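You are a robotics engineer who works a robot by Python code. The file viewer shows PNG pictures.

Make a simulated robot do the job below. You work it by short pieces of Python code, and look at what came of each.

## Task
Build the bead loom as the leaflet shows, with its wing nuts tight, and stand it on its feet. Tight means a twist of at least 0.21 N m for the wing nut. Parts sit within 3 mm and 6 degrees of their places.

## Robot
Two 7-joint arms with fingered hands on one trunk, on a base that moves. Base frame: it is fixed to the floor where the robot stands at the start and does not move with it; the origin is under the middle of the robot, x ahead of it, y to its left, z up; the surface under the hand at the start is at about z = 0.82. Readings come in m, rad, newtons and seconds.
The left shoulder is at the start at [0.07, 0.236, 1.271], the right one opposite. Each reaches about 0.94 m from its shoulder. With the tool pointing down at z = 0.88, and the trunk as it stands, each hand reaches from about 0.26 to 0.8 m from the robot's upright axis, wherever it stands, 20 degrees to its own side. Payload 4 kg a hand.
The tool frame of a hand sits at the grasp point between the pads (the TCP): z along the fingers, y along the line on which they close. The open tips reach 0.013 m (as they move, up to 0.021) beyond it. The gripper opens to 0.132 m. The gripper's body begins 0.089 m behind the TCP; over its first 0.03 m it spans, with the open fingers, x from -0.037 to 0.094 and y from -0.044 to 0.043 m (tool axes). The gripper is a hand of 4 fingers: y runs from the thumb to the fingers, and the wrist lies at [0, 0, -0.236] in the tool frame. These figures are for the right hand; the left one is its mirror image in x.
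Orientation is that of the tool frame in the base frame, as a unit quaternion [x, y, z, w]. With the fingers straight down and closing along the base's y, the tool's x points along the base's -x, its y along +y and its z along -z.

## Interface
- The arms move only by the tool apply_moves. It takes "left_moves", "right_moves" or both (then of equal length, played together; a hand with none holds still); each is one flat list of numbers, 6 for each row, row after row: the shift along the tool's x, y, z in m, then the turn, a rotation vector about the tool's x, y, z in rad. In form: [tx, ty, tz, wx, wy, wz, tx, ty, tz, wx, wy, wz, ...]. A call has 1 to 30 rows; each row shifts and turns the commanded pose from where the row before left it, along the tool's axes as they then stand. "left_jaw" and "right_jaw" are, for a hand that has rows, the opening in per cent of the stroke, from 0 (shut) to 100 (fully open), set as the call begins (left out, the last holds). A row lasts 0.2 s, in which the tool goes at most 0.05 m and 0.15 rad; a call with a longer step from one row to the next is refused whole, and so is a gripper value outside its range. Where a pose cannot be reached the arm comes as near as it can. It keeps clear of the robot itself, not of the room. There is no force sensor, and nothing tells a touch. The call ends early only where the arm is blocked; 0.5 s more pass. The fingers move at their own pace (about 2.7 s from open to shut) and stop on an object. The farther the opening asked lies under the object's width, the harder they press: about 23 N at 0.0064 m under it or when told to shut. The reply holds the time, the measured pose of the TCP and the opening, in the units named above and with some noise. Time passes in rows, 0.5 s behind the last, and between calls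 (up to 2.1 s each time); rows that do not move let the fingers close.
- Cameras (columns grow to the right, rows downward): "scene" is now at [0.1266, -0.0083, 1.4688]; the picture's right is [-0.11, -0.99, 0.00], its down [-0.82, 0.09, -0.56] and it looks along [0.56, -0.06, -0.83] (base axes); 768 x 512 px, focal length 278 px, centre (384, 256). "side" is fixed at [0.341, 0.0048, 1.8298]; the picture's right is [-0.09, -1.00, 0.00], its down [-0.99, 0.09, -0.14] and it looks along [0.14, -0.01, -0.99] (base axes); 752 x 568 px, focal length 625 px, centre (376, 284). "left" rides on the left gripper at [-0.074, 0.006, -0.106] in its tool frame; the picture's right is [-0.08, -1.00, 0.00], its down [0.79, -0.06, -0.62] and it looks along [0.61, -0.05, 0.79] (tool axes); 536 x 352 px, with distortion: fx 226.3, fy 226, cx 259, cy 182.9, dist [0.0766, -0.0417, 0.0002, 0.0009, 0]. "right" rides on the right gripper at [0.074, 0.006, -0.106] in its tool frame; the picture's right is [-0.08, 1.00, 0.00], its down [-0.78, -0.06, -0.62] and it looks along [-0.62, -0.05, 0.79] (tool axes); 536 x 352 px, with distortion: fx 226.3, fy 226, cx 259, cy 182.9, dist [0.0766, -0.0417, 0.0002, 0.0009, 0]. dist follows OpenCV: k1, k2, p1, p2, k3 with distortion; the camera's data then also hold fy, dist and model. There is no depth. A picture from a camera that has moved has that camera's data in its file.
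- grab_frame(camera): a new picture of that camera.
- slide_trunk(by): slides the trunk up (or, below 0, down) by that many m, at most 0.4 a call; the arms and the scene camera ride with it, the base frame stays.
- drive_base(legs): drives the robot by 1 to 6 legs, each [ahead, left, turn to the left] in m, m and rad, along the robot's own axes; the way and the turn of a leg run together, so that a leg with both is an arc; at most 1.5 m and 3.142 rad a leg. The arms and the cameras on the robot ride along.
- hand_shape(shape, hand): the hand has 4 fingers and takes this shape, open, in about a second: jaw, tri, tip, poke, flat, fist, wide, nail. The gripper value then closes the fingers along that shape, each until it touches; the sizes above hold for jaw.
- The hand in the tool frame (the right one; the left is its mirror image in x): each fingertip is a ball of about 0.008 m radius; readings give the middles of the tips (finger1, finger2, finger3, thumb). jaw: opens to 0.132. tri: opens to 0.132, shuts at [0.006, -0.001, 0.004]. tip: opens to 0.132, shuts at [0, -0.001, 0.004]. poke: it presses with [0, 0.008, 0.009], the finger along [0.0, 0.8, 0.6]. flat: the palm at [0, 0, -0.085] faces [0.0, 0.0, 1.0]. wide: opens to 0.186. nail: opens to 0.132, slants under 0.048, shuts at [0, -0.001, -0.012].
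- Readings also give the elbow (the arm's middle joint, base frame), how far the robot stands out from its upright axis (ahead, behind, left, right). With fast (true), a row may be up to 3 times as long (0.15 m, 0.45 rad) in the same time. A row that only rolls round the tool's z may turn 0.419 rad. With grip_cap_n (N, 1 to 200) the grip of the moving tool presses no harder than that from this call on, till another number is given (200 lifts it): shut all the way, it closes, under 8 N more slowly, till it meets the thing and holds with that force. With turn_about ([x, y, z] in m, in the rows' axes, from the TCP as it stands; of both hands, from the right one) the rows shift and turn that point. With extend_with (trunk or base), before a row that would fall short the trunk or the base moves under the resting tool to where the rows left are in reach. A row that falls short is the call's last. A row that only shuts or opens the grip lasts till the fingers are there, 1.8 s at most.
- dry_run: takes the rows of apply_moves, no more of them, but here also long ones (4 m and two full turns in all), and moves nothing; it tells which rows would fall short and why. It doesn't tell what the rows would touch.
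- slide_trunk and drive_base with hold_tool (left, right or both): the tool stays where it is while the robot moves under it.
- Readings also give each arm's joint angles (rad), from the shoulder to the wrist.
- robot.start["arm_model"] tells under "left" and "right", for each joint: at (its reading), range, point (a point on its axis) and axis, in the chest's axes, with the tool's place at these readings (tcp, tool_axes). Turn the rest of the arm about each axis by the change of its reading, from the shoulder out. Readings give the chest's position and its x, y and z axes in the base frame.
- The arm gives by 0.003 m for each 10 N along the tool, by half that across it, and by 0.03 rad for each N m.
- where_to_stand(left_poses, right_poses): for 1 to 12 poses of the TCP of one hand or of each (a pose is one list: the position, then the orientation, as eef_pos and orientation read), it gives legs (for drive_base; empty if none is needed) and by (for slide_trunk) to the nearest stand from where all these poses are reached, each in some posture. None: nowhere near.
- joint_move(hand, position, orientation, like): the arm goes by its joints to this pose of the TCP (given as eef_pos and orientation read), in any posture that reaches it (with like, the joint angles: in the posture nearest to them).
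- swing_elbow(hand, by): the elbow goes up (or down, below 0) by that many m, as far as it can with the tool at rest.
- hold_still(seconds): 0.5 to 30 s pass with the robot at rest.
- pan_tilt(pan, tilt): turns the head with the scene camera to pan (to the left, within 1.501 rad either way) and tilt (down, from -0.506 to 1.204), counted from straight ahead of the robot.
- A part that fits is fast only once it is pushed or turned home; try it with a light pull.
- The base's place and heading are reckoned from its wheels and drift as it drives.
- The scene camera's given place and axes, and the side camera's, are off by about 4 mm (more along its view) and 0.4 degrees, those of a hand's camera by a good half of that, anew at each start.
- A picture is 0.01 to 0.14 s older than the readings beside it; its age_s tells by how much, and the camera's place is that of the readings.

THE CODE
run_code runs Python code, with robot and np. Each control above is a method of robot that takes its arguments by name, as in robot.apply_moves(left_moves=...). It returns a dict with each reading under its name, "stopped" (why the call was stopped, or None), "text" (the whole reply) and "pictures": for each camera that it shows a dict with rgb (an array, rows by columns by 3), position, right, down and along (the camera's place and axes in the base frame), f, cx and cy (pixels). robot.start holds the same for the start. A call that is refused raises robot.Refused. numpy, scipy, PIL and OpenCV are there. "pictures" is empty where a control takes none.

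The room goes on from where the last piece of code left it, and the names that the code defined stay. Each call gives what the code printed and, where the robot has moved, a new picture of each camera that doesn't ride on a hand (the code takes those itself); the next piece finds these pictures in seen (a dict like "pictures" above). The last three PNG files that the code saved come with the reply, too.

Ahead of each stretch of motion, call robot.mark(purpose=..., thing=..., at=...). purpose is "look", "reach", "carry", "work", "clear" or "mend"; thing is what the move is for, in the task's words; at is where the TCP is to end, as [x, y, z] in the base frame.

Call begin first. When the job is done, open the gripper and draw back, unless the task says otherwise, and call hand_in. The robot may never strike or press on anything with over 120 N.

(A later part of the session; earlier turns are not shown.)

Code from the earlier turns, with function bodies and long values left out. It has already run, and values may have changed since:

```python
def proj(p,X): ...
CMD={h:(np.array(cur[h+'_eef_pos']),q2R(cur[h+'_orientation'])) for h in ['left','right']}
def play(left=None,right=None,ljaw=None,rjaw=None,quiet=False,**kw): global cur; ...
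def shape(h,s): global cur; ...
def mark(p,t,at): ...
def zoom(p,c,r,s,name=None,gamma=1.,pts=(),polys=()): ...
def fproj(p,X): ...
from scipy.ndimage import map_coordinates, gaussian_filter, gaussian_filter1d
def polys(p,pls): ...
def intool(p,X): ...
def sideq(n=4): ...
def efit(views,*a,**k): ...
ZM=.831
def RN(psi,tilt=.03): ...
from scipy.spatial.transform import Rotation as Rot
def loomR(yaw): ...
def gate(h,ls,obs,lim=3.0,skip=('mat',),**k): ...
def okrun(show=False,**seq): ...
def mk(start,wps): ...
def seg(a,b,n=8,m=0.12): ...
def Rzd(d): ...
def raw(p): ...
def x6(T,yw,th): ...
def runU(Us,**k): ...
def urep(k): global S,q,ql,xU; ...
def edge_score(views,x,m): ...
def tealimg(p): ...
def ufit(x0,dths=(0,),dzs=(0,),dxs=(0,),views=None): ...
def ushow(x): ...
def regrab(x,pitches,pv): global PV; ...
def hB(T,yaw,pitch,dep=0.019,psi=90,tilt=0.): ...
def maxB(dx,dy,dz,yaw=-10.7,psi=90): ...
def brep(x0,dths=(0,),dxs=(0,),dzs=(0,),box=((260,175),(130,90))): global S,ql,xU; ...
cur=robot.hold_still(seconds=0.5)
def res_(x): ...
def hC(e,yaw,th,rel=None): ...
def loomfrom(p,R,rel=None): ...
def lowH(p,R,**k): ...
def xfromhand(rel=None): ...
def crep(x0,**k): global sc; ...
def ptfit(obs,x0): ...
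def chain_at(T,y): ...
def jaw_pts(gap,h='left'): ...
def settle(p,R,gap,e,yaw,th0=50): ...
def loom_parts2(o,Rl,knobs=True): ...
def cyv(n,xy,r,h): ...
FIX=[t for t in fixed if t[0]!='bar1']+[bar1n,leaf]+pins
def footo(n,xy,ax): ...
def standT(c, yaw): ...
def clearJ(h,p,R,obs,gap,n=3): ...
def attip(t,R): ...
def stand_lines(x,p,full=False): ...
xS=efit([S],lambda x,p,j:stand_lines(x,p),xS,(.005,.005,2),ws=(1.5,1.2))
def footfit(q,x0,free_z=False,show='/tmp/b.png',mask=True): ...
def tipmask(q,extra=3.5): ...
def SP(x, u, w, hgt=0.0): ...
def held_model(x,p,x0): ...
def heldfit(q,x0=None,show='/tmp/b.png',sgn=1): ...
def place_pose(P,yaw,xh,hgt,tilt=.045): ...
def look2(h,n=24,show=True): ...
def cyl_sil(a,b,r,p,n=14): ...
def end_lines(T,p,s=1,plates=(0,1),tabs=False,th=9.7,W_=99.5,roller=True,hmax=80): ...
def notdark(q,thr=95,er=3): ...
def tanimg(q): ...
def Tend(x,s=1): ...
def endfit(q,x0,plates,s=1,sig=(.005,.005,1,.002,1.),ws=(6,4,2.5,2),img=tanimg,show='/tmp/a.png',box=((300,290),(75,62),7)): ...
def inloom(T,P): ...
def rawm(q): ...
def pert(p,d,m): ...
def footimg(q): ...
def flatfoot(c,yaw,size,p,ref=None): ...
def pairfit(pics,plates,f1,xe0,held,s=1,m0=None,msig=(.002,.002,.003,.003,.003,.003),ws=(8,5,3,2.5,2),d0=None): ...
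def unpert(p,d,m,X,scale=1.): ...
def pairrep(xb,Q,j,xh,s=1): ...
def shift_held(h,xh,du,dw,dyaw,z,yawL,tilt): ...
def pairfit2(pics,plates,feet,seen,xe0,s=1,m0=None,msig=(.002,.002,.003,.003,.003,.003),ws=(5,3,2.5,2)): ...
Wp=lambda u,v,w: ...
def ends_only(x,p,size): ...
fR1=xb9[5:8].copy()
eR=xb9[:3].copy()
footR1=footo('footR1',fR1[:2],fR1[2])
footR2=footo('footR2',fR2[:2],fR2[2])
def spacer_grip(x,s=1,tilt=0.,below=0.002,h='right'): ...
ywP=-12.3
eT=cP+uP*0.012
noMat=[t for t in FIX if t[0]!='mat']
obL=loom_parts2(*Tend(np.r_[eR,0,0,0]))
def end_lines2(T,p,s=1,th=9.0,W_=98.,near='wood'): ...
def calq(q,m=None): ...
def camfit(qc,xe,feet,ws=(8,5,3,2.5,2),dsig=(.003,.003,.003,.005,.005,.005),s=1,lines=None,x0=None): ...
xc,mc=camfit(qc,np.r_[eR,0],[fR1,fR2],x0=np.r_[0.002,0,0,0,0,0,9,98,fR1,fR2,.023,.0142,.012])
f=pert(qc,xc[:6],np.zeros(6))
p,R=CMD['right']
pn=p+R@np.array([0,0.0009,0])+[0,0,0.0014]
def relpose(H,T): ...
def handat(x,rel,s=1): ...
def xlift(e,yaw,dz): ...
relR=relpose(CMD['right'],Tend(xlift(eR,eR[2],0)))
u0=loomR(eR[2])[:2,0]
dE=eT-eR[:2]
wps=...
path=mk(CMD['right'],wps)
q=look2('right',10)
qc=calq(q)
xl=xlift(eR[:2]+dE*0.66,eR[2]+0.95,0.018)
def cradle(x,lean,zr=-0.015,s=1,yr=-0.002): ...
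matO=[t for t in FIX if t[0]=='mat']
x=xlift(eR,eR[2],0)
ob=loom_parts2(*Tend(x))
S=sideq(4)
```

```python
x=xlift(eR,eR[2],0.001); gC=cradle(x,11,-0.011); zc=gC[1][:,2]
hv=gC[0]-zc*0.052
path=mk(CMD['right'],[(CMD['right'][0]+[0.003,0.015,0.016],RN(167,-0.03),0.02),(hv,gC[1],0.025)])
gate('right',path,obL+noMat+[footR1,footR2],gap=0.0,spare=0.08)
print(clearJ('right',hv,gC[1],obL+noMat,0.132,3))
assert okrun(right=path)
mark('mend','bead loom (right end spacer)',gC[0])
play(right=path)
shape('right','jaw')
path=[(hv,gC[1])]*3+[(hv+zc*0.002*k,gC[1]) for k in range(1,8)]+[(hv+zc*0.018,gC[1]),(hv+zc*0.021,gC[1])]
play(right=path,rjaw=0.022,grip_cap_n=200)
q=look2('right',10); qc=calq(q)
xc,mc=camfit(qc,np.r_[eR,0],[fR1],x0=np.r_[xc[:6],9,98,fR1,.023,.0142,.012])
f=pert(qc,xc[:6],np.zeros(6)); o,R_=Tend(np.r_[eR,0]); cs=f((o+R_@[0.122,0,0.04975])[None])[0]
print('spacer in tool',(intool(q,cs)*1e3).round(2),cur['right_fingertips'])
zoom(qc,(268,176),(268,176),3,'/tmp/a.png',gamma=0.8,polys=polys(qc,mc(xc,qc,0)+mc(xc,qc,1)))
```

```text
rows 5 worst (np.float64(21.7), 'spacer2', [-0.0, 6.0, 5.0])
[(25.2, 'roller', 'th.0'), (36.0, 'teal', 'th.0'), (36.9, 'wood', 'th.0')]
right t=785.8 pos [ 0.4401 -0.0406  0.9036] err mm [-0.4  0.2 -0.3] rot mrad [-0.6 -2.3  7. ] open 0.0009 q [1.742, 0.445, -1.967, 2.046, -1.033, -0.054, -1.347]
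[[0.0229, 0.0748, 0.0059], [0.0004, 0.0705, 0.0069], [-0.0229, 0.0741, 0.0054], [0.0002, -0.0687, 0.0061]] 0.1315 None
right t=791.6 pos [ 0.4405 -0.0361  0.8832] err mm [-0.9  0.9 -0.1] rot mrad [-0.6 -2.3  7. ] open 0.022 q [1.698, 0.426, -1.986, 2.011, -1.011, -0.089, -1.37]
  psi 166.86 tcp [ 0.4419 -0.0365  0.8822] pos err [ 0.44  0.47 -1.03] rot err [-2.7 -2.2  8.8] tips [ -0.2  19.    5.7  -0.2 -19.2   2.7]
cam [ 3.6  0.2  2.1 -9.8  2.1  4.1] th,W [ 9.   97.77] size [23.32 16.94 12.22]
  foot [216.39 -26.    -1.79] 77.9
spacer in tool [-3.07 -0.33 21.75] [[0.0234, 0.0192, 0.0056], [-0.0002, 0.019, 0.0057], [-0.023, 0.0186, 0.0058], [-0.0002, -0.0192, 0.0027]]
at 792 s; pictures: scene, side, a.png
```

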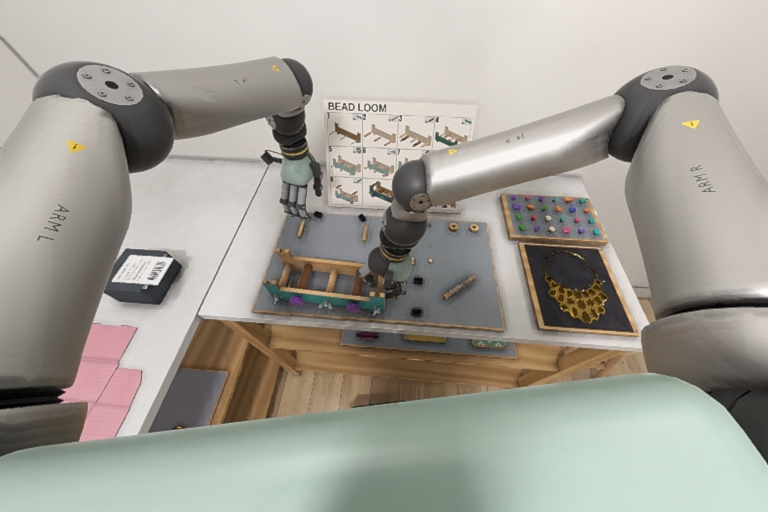

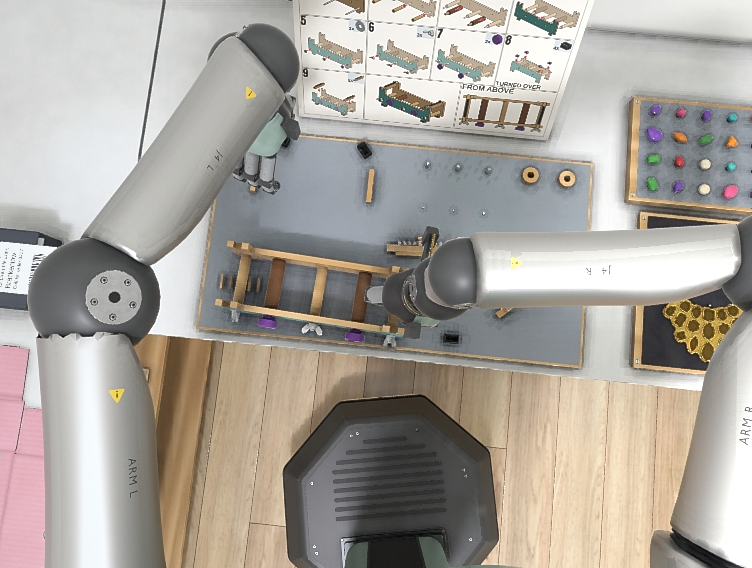

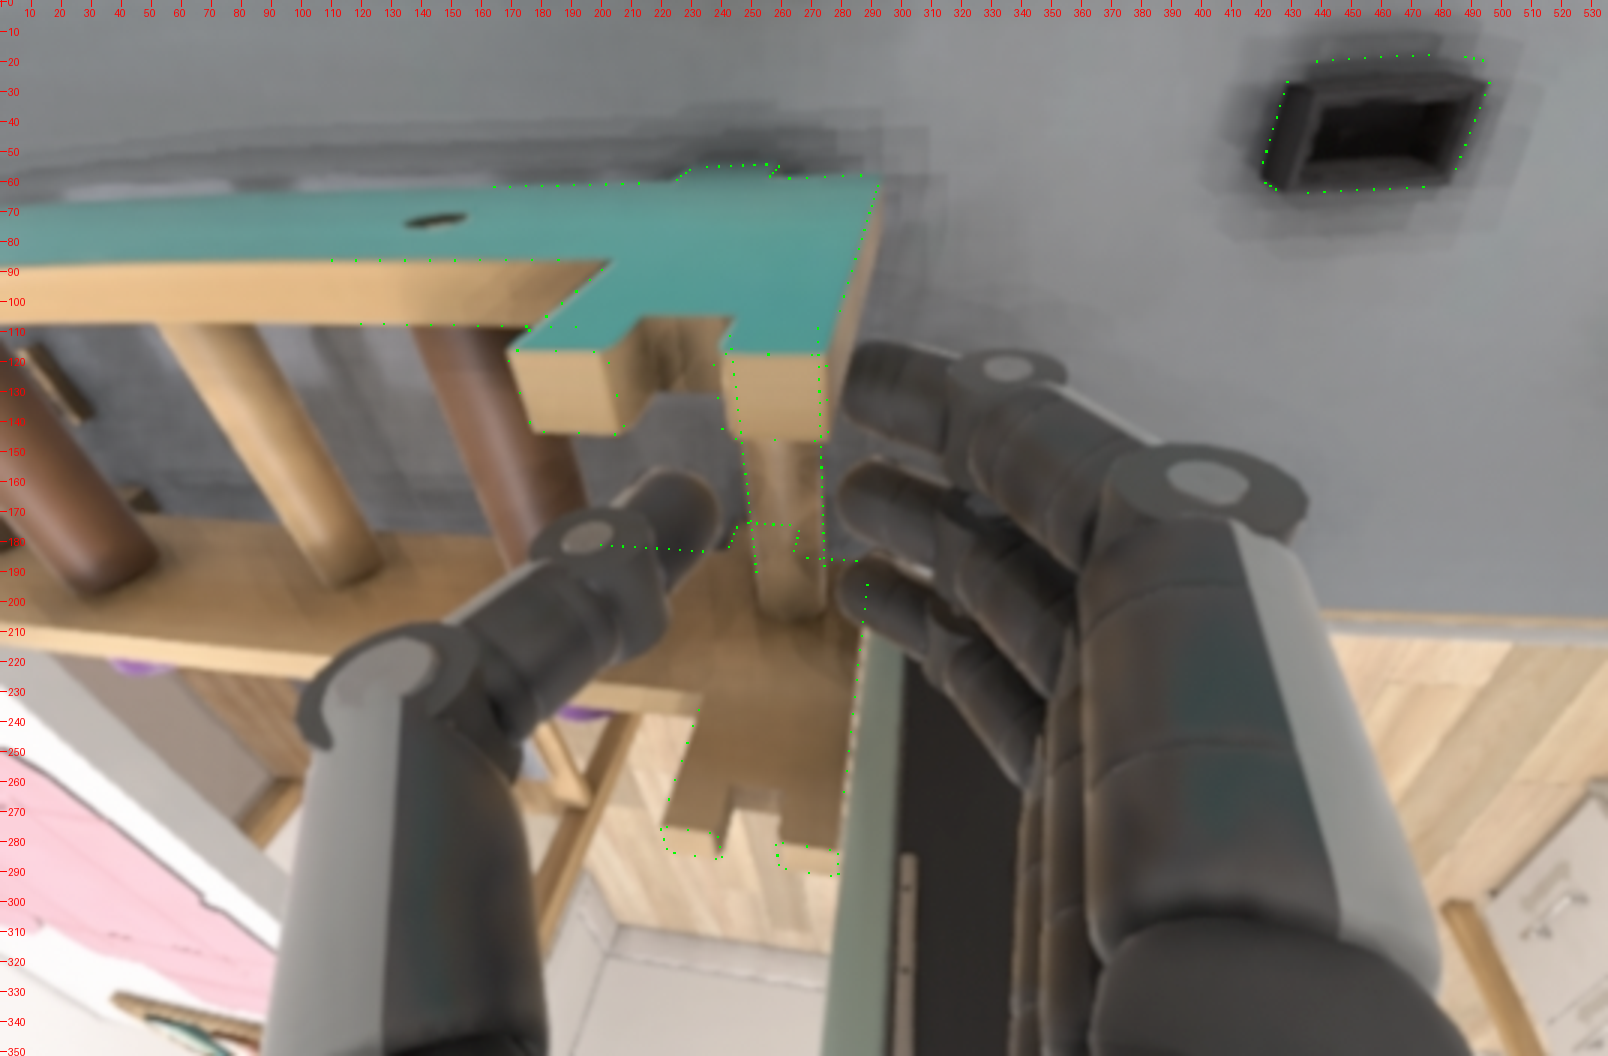

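```python
p,R=CMD['right']; pg=p+R@np.array([-0.002,0.0003,0.0322]); print(pg,gC[0])
print(clearJ('right',pg,R,obL+matO,0.022,4))
path=mk(CMD['right'],[(p+R@np.array([-0.002,0.0003,0.02]),R,0.007),(pg,R,0.005)])
assert okrun(right=path)
mark('reach','bead loom (right end spacer)',pg)
play(right=path)
play(right=[CMD['right']]*8,rjaw=0.0,grip_cap_n=3)
print(cur['right_fingertips'])
q=look2('right',10); qc=calq(q)
zoom(qc,(268,176),(268,176),3,'/tmp/a.png',gamma=0.8,polys=polys(qc,[f(a) for a in end_lines2(Tend(np.r_[eR,0]),qc)]))
```

```text
[ 0.4408 -0.031   0.8516] [ 0.4428 -0.0314  0.8528]
[(3.9, 'roller', 'th.1'), (4.3, 'mat', 'f1.0'), (5.8, 'spacer2', 'th.0'), (6.3, 'teal', 'f3.0')]
right t=793.4 pos [ 0.4381 -0.0315  0.851 ] err mm [-2.7 -0.5 -0.6] rot mrad [-0.6 -2.3  7. ] open 0.022 q [1.634, 0.396, -2.014, 1.962, -0.976, -0.14, -1.401]
right t=796.0 pos [ 0.4382 -0.0312  0.8505] err mm [-2.6 -0.2 -1.1] rot mrad [-0.6 -2.3  7. ] open 0.0 q [1.634, 0.396, -2.014, 1.962, -0.974, -0.141, -1.401]
[[0.0226, 0.003, 0.0061], [-0.0004, 0.0058, 0.0045], [-0.0232, 0.0044, 0.0051], [-0.0007, -0.0096, 0.0037]]
  psi 166.75 tcp [ 0.4415 -0.0297  0.8502] pos err [ 0.67  1.32 -1.39] rot err [-1.  -1.   7.2] tips [-0.4  5.8  4.5 -0.7 -9.6  3.7]
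at 796 s; pictures: scene, side, a.png
```

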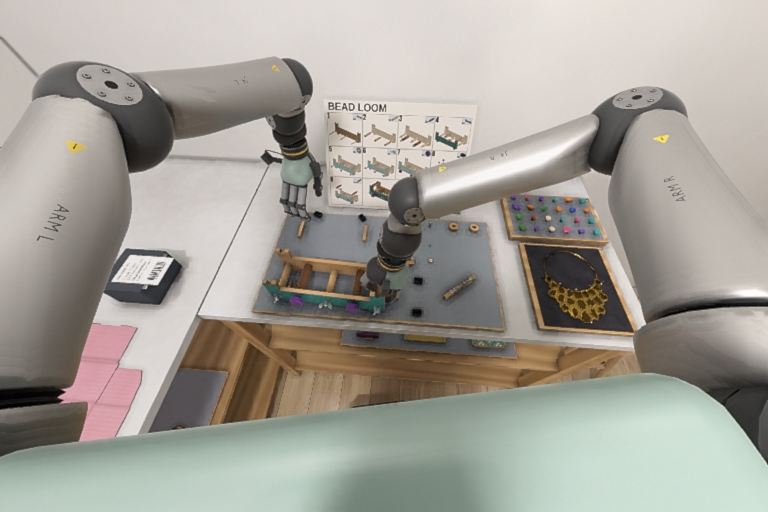

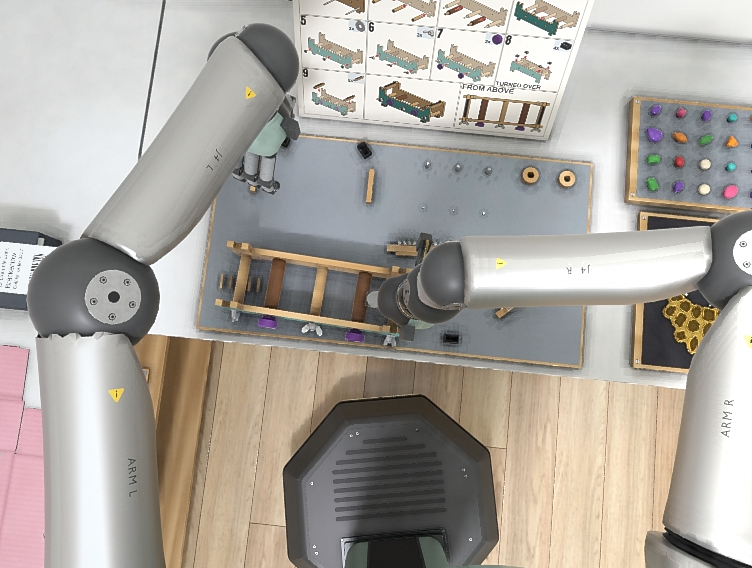

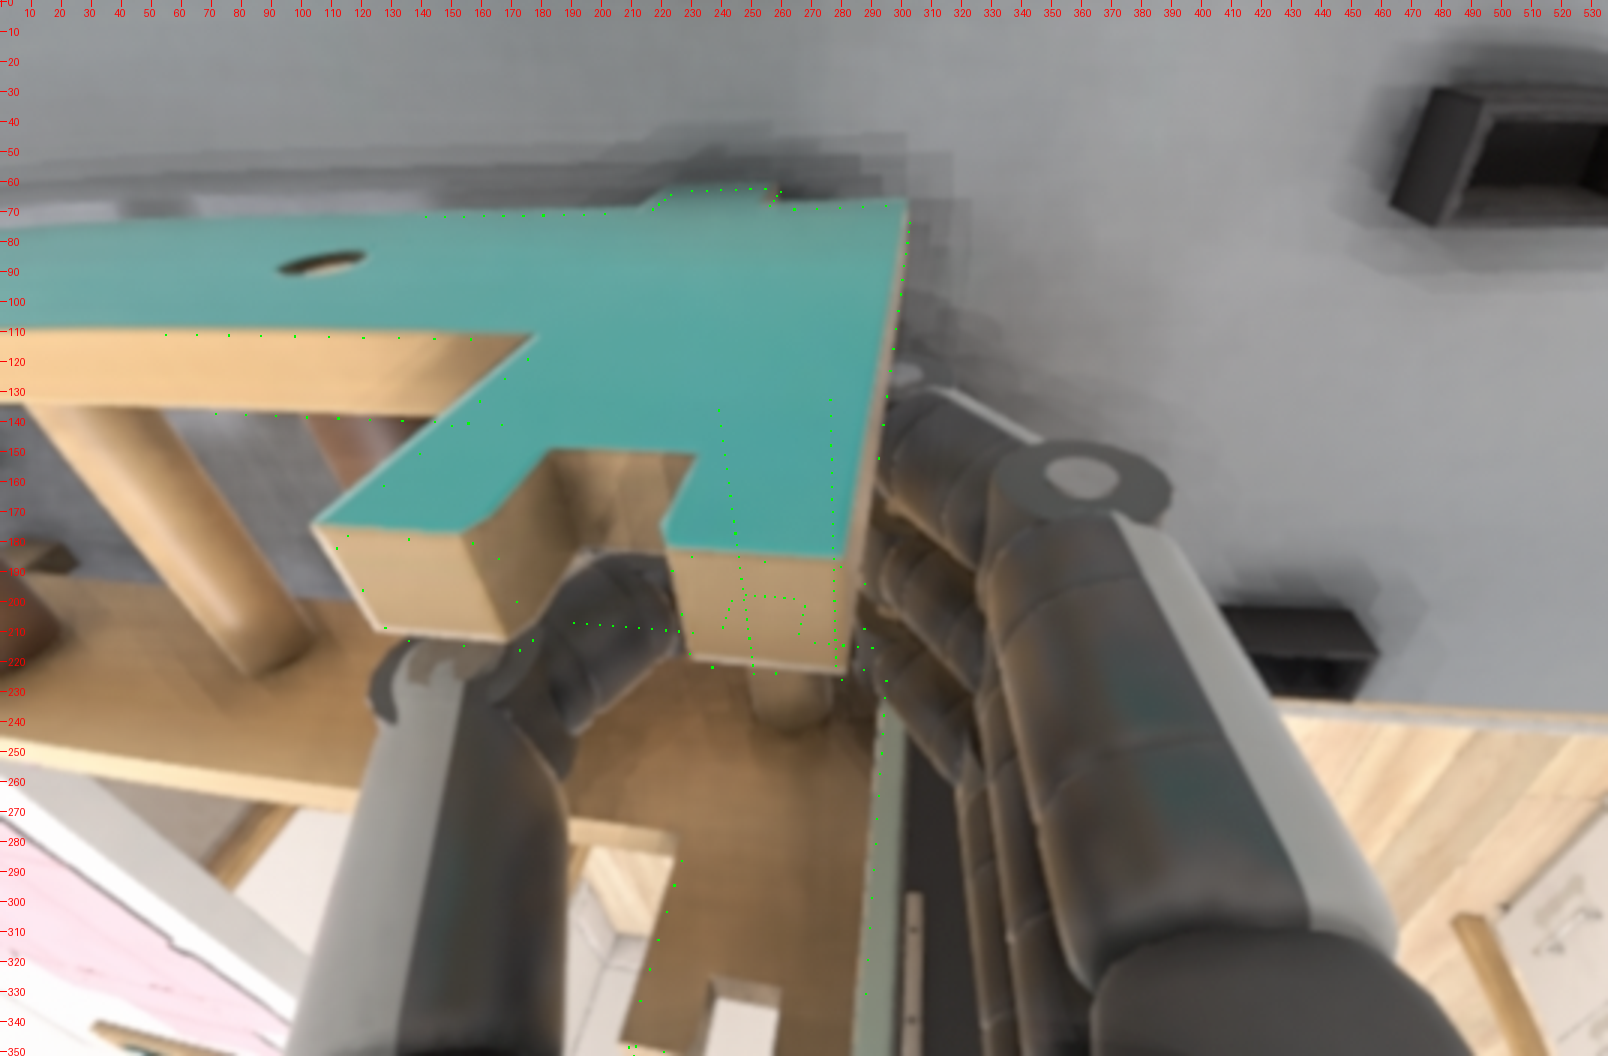

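```python
relR=relpose(CMD['right'],Tend(xlift(eR,eR[2],0)))
wps=[handat(xlift(eR[:2]-u0*0.001,eR[2],0.007),relR)+(0.004,),handat(xlift(eR[:2]+dE*0.05,eR[2]+0.05,0.017),relR)+(0.005,),handat(xlift(eR[:2]+dE*0.62,eR[2]+0.9,0.018),relR)+(0.009,)]
path=mk(CMD['right'],wps)
print(min(clearJ('right',p,R,noMat+[footR1,footR2],0.0,1)[0] for p,R in path))
assert okrun(right=path)
mark('carry','bead loom',handat(xlift(eT,ywP,0.002),relR)[0])
play(right=path)
print(cur['right_fingertips'])
q=look2('right',10); qc=calq(q); xl=xlift(eR[:2]+dE*0.62,eR[2]+0.9,0.018)
zoom(qc,(268,176),(268,176),3,'/tmp/a.png',gamma=0.8,polys=polys(qc,[f(a) for a in end_lines2(Tend(xl),qc)]))
```

```text
(16.3, 'footR2', 'f3.0')
right t=799.0 pos [ 0.4284 -0.0957  0.8689] err mm [-0.6  1.  -0.7] rot mrad [-0.6 -1.7  6.2] open 0.0 q [1.721, 0.522, -2.051, 2.075, -1.042, -0.098, -1.429]
[[0.0226, 0.003, 0.0061], [-0.0004, 0.0058, 0.0045], [-0.0232, 0.0044, 0.0051], [-0.0007, -0.0096, 0.0037]]
  psi 167.56 tcp [ 0.4303 -0.0974  0.87  ] pos err [ 1.23 -0.61  0.43] rot err [-2.1 -0.5  5.8] tips [-0.4  5.8  4.5 -0.7 -9.6  3.7]
at 799 s; pictures: scene, side, a.png
```

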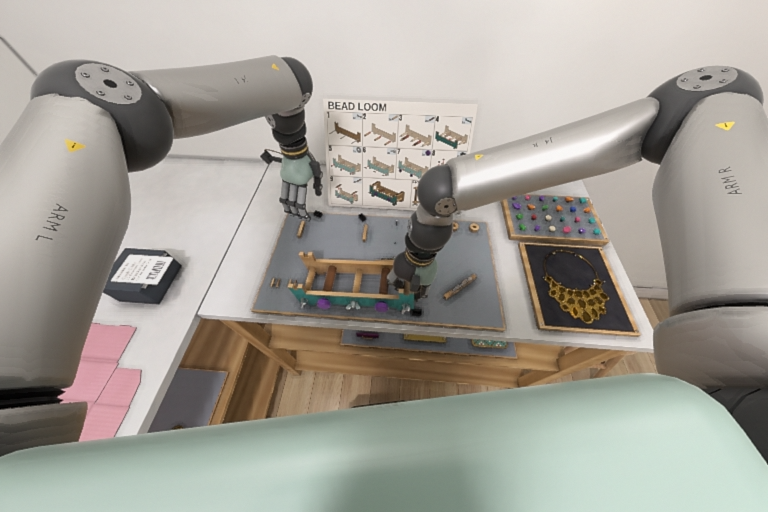

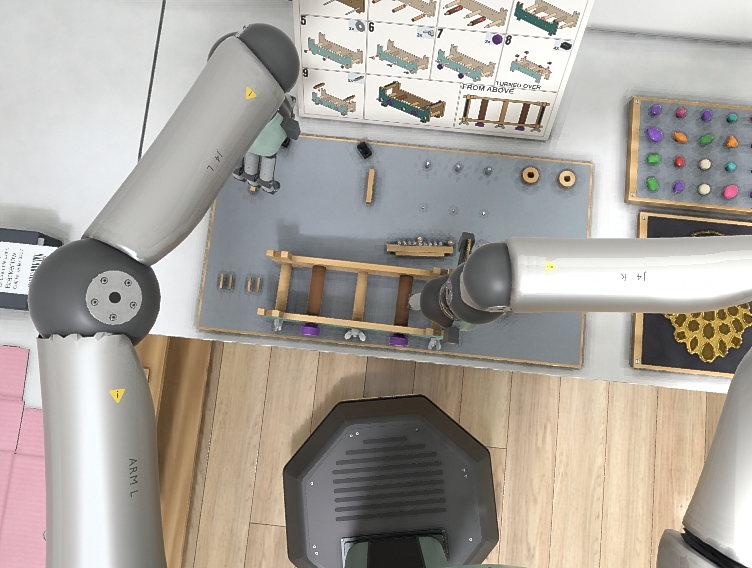

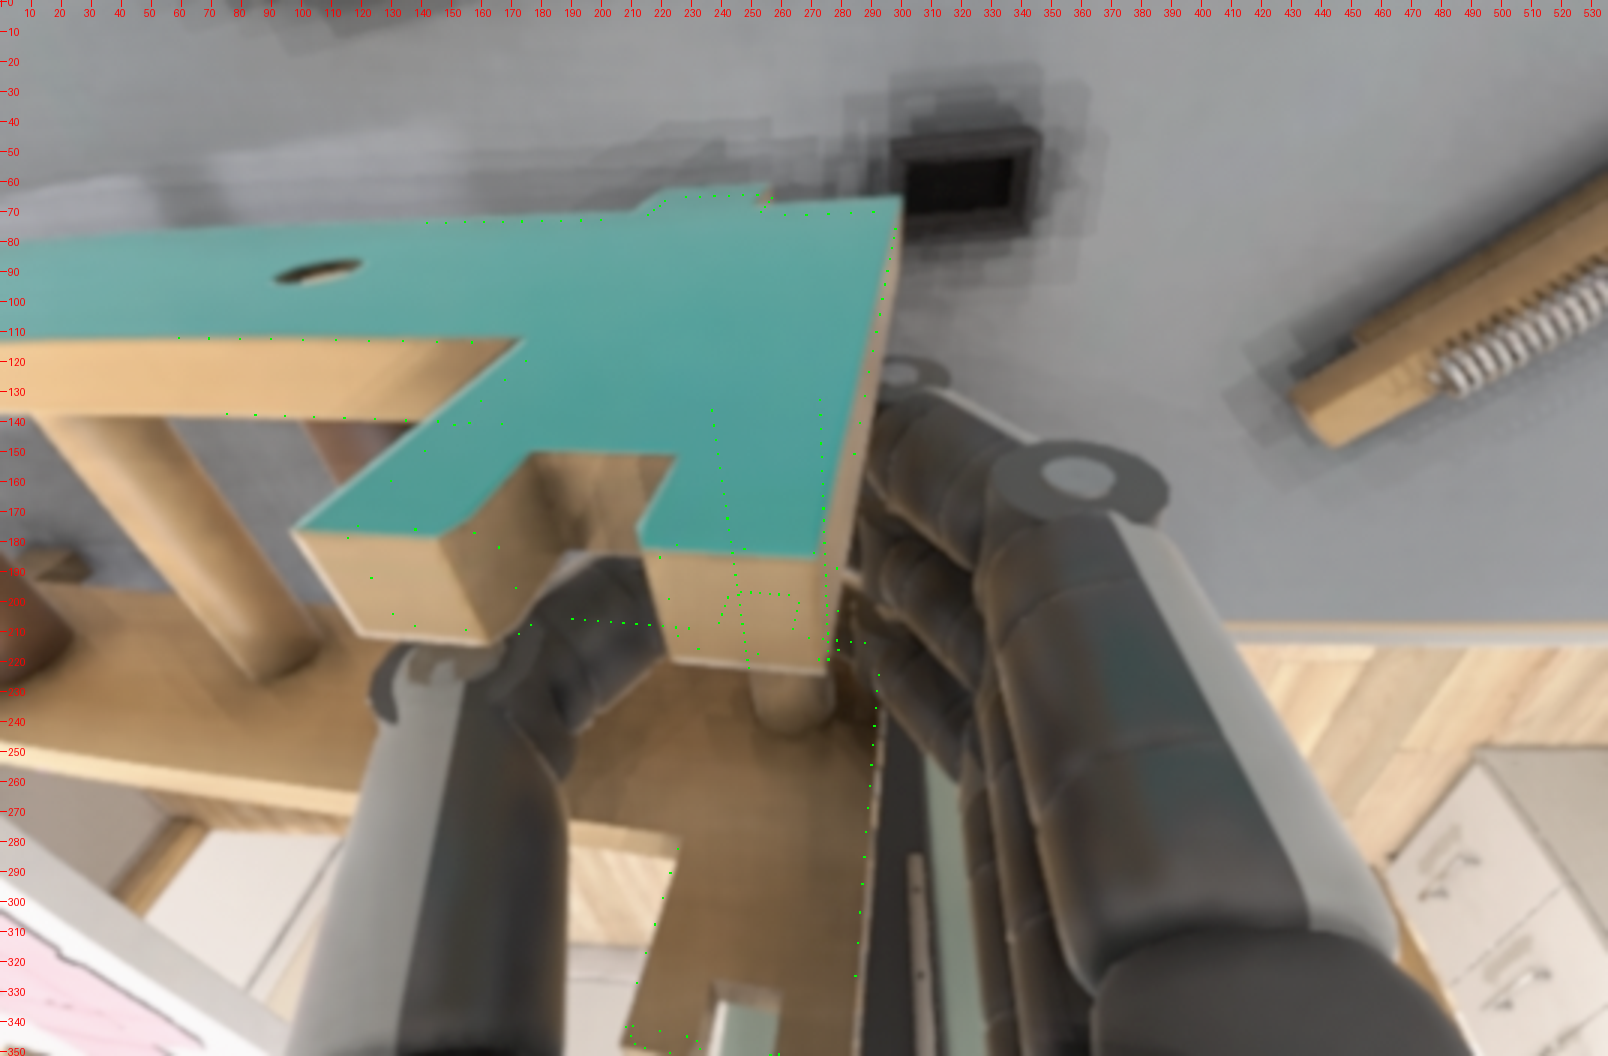

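```python
def top_lines(T,skip=None):
    o,R=T; W=lambda u,v,w:o+R@np.array([u,v,w])*1e-3; out=[]
    for w0,w1 in ((0.6,10.),(89.5,98.9)):
        for w in (w0,w1): out.append(seg(W(-95,30,w),W(95,30,w),24))
        for s in (1,-1):
            if s==skip: continue
            for a,b in ((107.5,118.1),(128.7,139.5)):
                out+=[seg(W(s*a,60,w0),W(s*b,60,w0),3),seg(W(s*a,60,w1),W(s*b,60,w1),3),seg(W(s*a,60,w0),W(s*a,60,w1),3),seg(W(s*b,60,w0),W(s*b,60,w1),3)]
    return out
def sidefit(xl,s=1,show='/tmp/b.png'):
    global S
    S=sideq(4); m=lambda x,p,j:top_lines(Tend(np.r_[x[:3],xl[3:]],s),skip=s)
    x=efit([S],m,np.array(xl[:3]),(.005,.005,2),ws=(4,2.5,1.5,1.2))
    c=np.ravel(proj(S,Tend(np.r_[x[:3],xl[3:]],s)[0]))[:2]
    if show: zoom(S,(int(c[0]),int(c[1])+25),(120,60),5,show,gamma=0.8,polys=polys(S,m(x,S,0)))
    return x
xs_=sidefit(xl); print(xl)
def near_lines(T,p,s=1,th=9.,W_=98.):
    o,R=T; W=lambda u,v,w:o+R@np.array([s*u,v,w+0.75])*1e-3; out=[]
    for w in (0,th): out+=[seg(W(30,30,w),W(104 if w==0 else 92,30,w),16)]
    for a,b in ((107.5,117),(130,139.5)):
        out+=[seg(W(a,60,0),W(b,60,0),5),seg(W(a,60,th),W(b,60,th),5)]
    out+=[seg(W(107.5,60,0),W(107.5,60,th),5),seg(W(139.5,60,0),W(139.5,60,th),5)]
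    out+=[seg(W(139.5,-18,0),W(139.5,58,0),14),seg(W(121,-18,0),W(138,-18,0),6),seg(W(102,-32,0),W(118,-32,0),8),seg(W(101,-19,0),W(101,-31,0),4),seg(W(30,-18,0),W(99,-18,0),20),seg(W(107.5,31,0),W(107.5,58,0),8)]
    out+=[seg(W(107.5,31,W_-th),W(107.5,56,W_-th),6),seg(W(139.5,-5,W_-th),W(139.5,56,W_-th),8),seg(W(90,30,W_-th),W(105,30,W_-th),4),seg(W(90,30,W_),W(105,30,W_),4)]
    return out
def liftfit(qc,xl,s=1,ws=(10,6,3,2.5,2)):
    p_=rawm(qc); m=lambda x,p,j:near_lines(Tend(x,s),p,s)
    x=efit([p_],m,np.array(xl,float),(.005,.005,2,.003,.03,.01),ws=ws)
    return x,m
qc=calq(q); xl2,ml=liftfit(qc,xl+[0,0,0.5,0,0.01,0])
zoom(qc,(230,176),(200,176),3,'/tmp/a.png',gamma=0.8,polys=polys(qc,ml(xl2,qc,0)))
```

```text
efit [  0.4317  -0.0964 -11.8084] sd [ 0.14  0.15 49.82] rms px 0.24
[  0.4319  -0.0965 -12.7764   0.018    0.0748   0.    ]
efit [  0.4298  -0.0976 -12.0549   0.0182   0.0727   0.0009] sd [ 0.03  0.08 42.78  0.05  1.15  0.5 ] rms px 0.26
at 799 s; pictures: b.png, a.png
```

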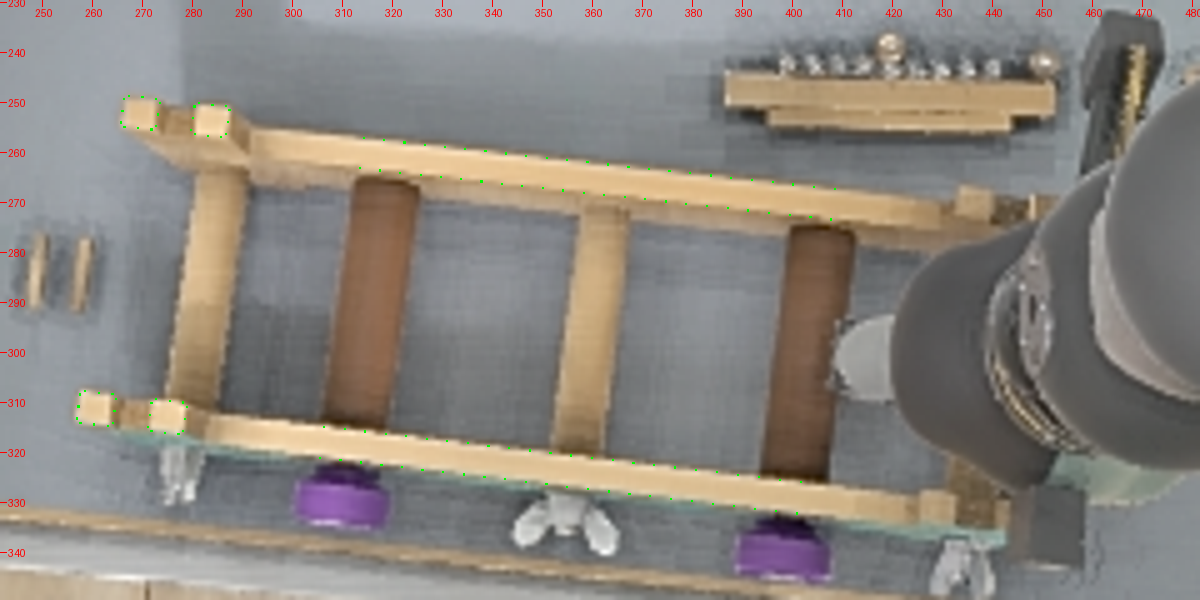

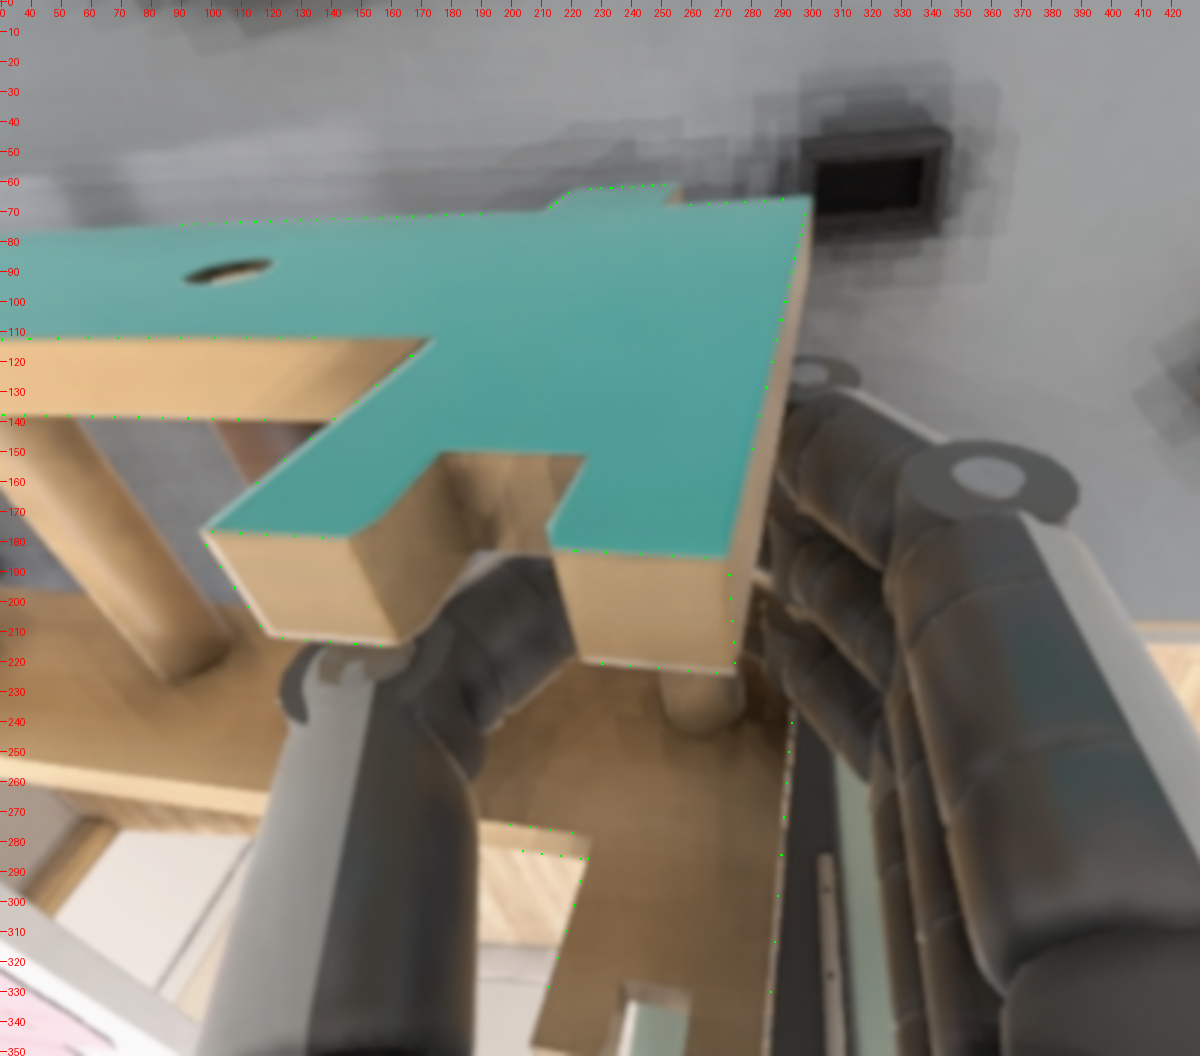

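```python
def rim_model(x,p,size=(.023,.0142,.012),parts='all'):
    R=Rzd(x[2]); c=np.array([x[0],x[1],ZM]); L,W_,H=size; P=lambda a,b,z:c+R@np.array([a*L/2,b*W_/2,z])
    return [seg(P(-1,1,H),P(1,1,H),8),seg(P(-1,-1,H),P(1,-1,H),8),seg(P(1,-1,H),P(1,1,H),6),seg(P(-1,-1,H),P(-1,1,H),6)]
p_=raw(qc); xfn=efit([p_],lambda x,p,j:flatfoot(x,x[2],[.023,.0142,.012],p,fR1),fR1+[-.002,0,0],(.004,.004,.3),ws=(6,3,2))
zoom(qc,(285,62),(75,35),8,'/tmp/a.png',gamma=0.6,polys=polys(qc,flatfoot(xfn,xfn[2],[.023,.0142,.012],qc)+ml(xl2,qc,0)))
T=Tend(xl2); tabc=T[0]+T[1]@[0.110,-0.032,0.00525]; dv=np.r_[xfn[:2]-tabc[:2],0]; Lr=standT((0,0),-12.4)[1]
print('tab to foot (u,w)',(Lr.T@dv*1e3).round(2),tabc)
```

```text
efit [ 0.4669 -0.1354 77.6533] sd [  0.05   0.07 353.64] rms px 0.66
tab to foot (u,w) [38.81 -0.    0.18] [ 0.4754 -0.0975  0.8484]
at 799 s; pictures: a.png
```

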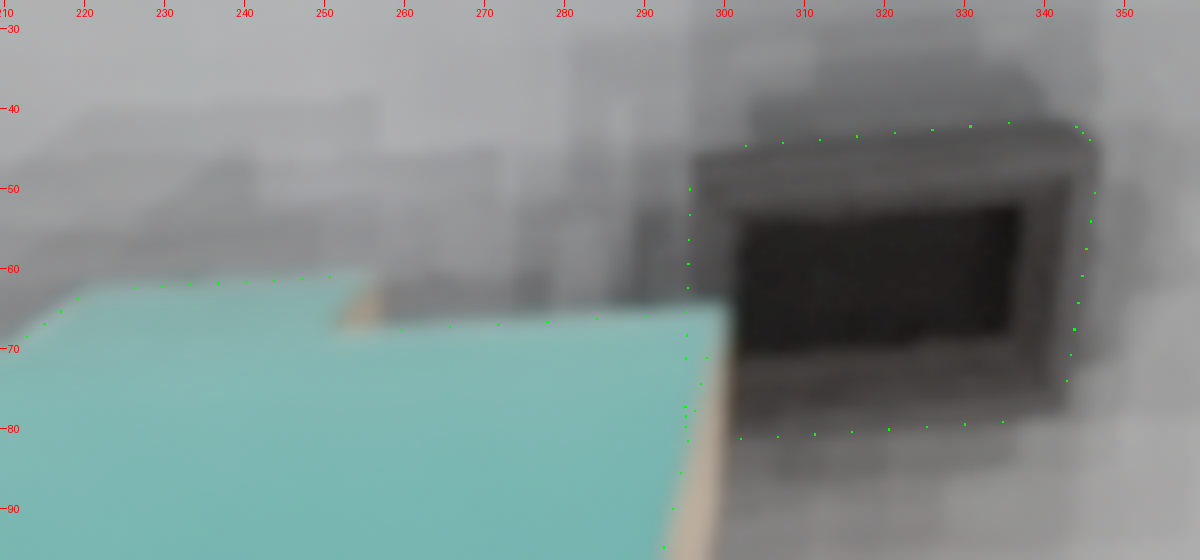

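```python
relR=relpose(CMD['right'],Tend(xl2))
uu=loomR(-12.4)[:2,0]
xt=xl2.copy(); xt[:2]+=uu*0.0398; xt[2]-=0.9; xt[3]=0.0168; xt[4]=xl2[4]-0.0014/0.241
xm=(xl2+xt)/2; xm[2]=xt[2]; xm[3:]=xl2[3:]
path=mk(CMD['right'],[handat(xm,relR)+(0.007,),handat(xt,relR)+(0.005,)])
assert okrun(right=path)
play(right=path)
q=look2('right',12); qc=calq(q); xl3,ml=liftfit(qc,xt+[0,0,0.5,0,0,0],ws=(5,3,2.5,2))
xs_=sidefit(xl3)
zoom(qc,(245,62),(45,25),14,'/tmp/a.png',gamma=0.6)
zoom(qc,(245,62),(45,25),14,'/tmp/c.png',gamma=0.6,polys=polys(qc,flatfoot(xfn,xfn[2],[.023,.0142,.012],qc)+ml(xl3,qc,0)))
```

```text
right t=800.9 pos [ 0.4192 -0.1353  0.8675] err mm [-1.3  0.2 -0.7] rot mrad [-7.6  4.8  4.1] open 0.0 q [1.73, 0.642, -2.08, 2.136, -1.038, -0.12, -1.484]
  psi 166.61 tcp [ 0.421  -0.1366  0.8682] pos err [ 0.53 -1.05 -0.05] rot err [-6.2  2.4  5.2] tips [-0.4  5.8  4.5 -0.7 -9.6  3.7]
efit [  0.4206  -0.1367 -12.5021   0.0164   0.0646   0.0009] sd [ 0.04  0.06 34.41  0.04  1.06  0.53] rms px 0.28
efit [  0.4227  -0.1362 -12.1387] sd [ 0.14  0.15 51.26] rms px 0.24
at 801 s; pictures: scene, side, b.png, a.png, c.png
```

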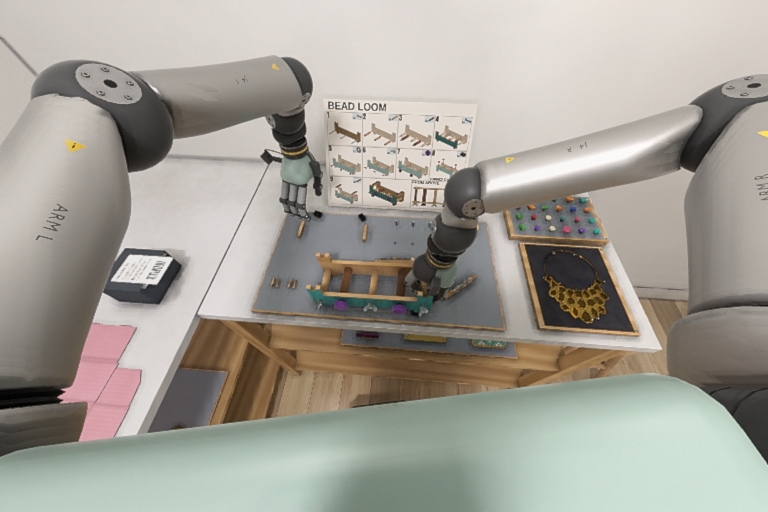

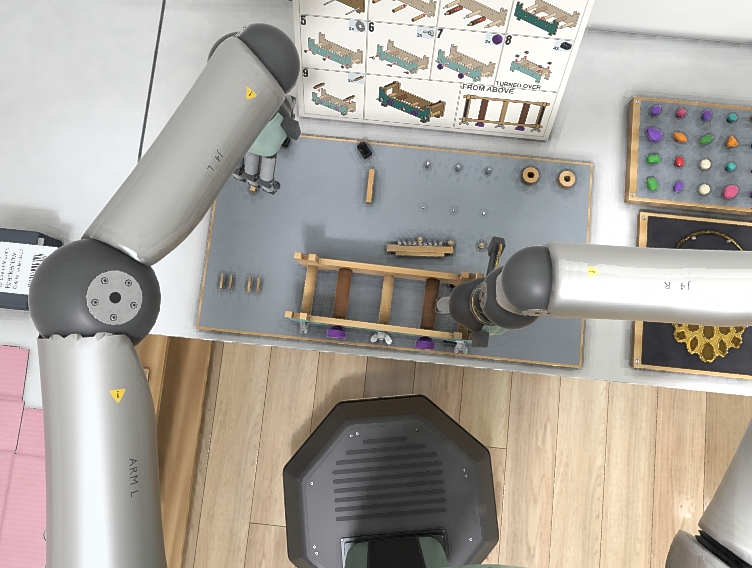

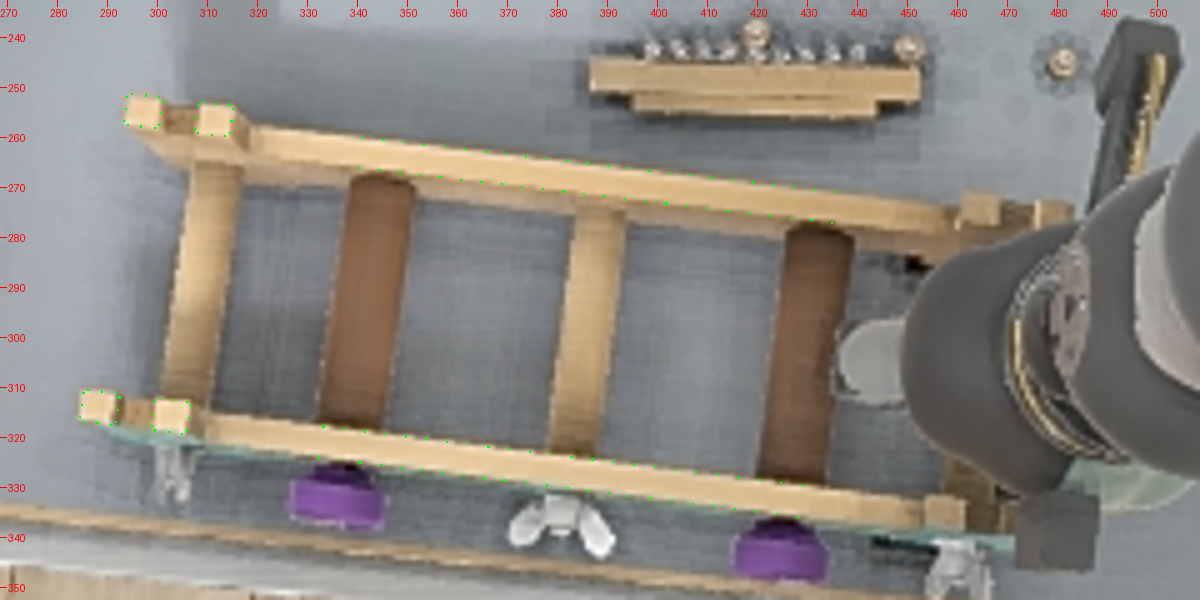

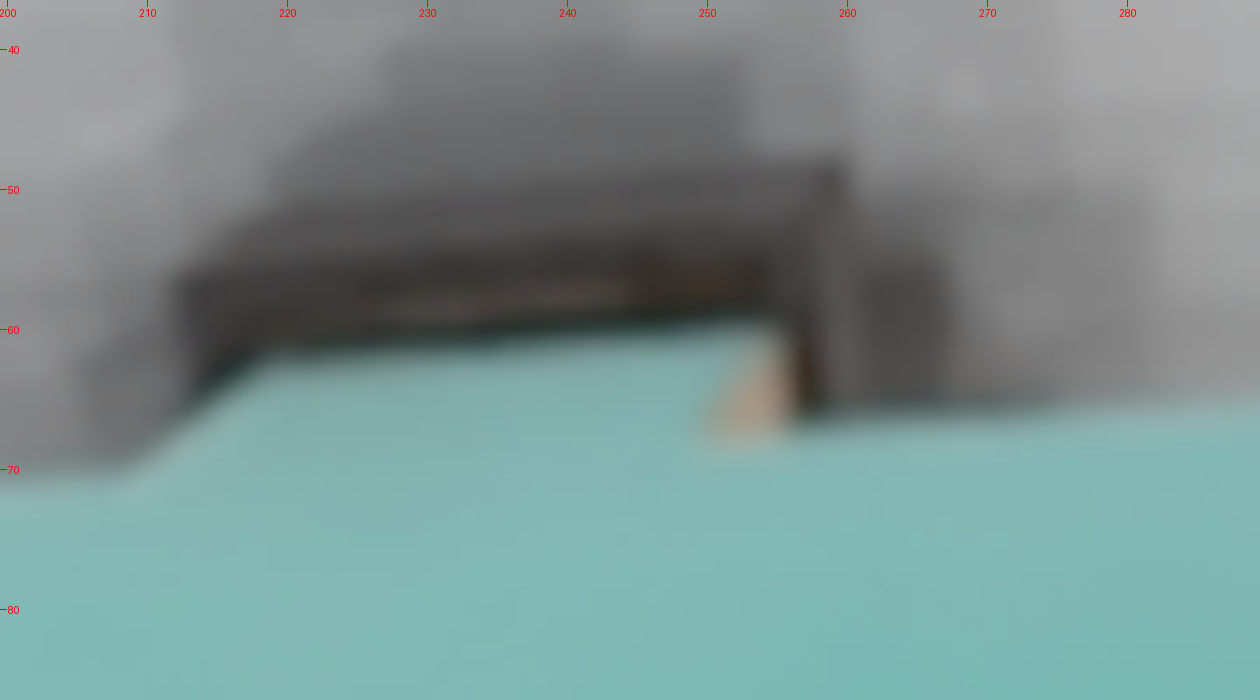

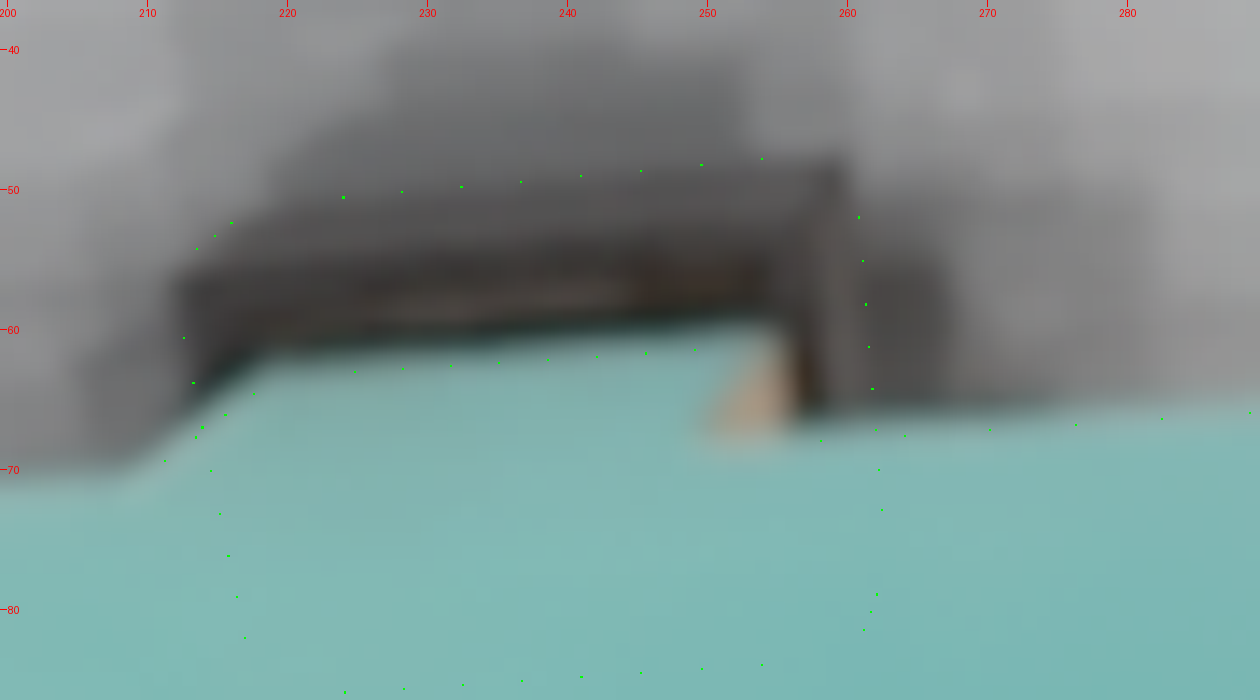

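```python
import matplotlib; matplotlib.use('Agg'); import matplotlib.pyplot as plt
```

```text
Traceback (most recent call last):
  File "code405", line 1, in <module>
    import matplotlib; matplotlib.use('Agg'); import matplotlib.pyplot as plt
    ^^^^^^^^^^^^^^^^^
ModuleNotFoundError: No module named 'matplotlib'
at 801 s; pictures: none, as the robot has not moved
```

```python
def profile(qc,A,B,d,ts,n=12):
    out=[]
    for t in ts:
        uv=fproj(qc,seg(A+d*t,B+d*t,n,0.)); out.append([map_coordinates(qc['rgb'][...,c].astype(float),[uv[:,1],uv[:,0]],order=1).mean() for c in range(3)])
    return np.array(out)
Lr=standT((0,0),-12.4)[1]; c=np.r_[xfn[:2],ZM+0.012]; ts=np.arange(-12,0.1,0.25)
pr=profile(qc,c-Lr[:,0]*0.005,c+Lr[:,0]*0.004,Lr[:,2]*1e-3,ts)
for t,v in zip(ts,pr): print(t,v.round(0))
```

```text
-12.0 [76. 77. 79.]
-11.75 [74. 75. 77.]
-11.5 [72. 73. 74.]
-11.25 [69. 70. 71.]
-11.0 [65. 66. 67.]
-10.75 [62. 63. 64.]
-10.5 [60. 61. 62.]
-10.25 [59. 60. 61.]
-10.0 [58. 59. 60.]
-9.75 [57. 58. 59.]
-9.5 [56. 57. 58.]
-9.25 [54. 55. 56.]
-9.0 [51. 51. 52.]
-8.75 [48. 47. 48.]
-8.5 [44. 43. 44.]
-8.25 [41. 40. 41.]
-8.0 [40. 39. 39.]
-7.75 [40. 39. 38.]
-7.5 [38. 37. 37.]
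-7.25 [35. 33. 33.]
-7.0 [30. 29. 29.]
-6.75 [26. 25. 24.]
-6.5 [23. 22. 21.]
-6.25 [22. 20. 19.]
-6.0 [22. 20. 19.]
-5.75 [25. 22. 20.]
-5.5 [27. 24. 22.]
-5.25 [28. 25. 23.]
-5.0 [26. 24. 21.]
-4.75 [20. 21. 18.]
-4.5 [17. 22. 20.]
-4.25 [20. 31. 29.]
-4.0 [33. 50. 48.]
-3.75 [48. 73. 71.]
-3.5 [63. 96. 92.]
-3.25 [ 73. 113. 109.]
-3.0 [ 79. 124. 120.]
-2.75 [ 81. 130. 125.]
-2.5 [ 81. 133. 128.]
-2.25 [ 81. 135. 130.]
-2.0 [ 81. 136. 131.]
-1.75 [ 82. 137. 132.]
-1.5 [ 82. 139. 134.]
-1.25 [ 83. 140. 135.]
-1.0 [ 83. 141. 136.]
-0.75 [ 84. 142. 137.]
-0.5 [ 84. 143. 138.]
-0.25 [ 85. 144. 139.]
0.0 [ 85. 144. 139.]
at 801 s; pictures: none, as the robot has not moved
```

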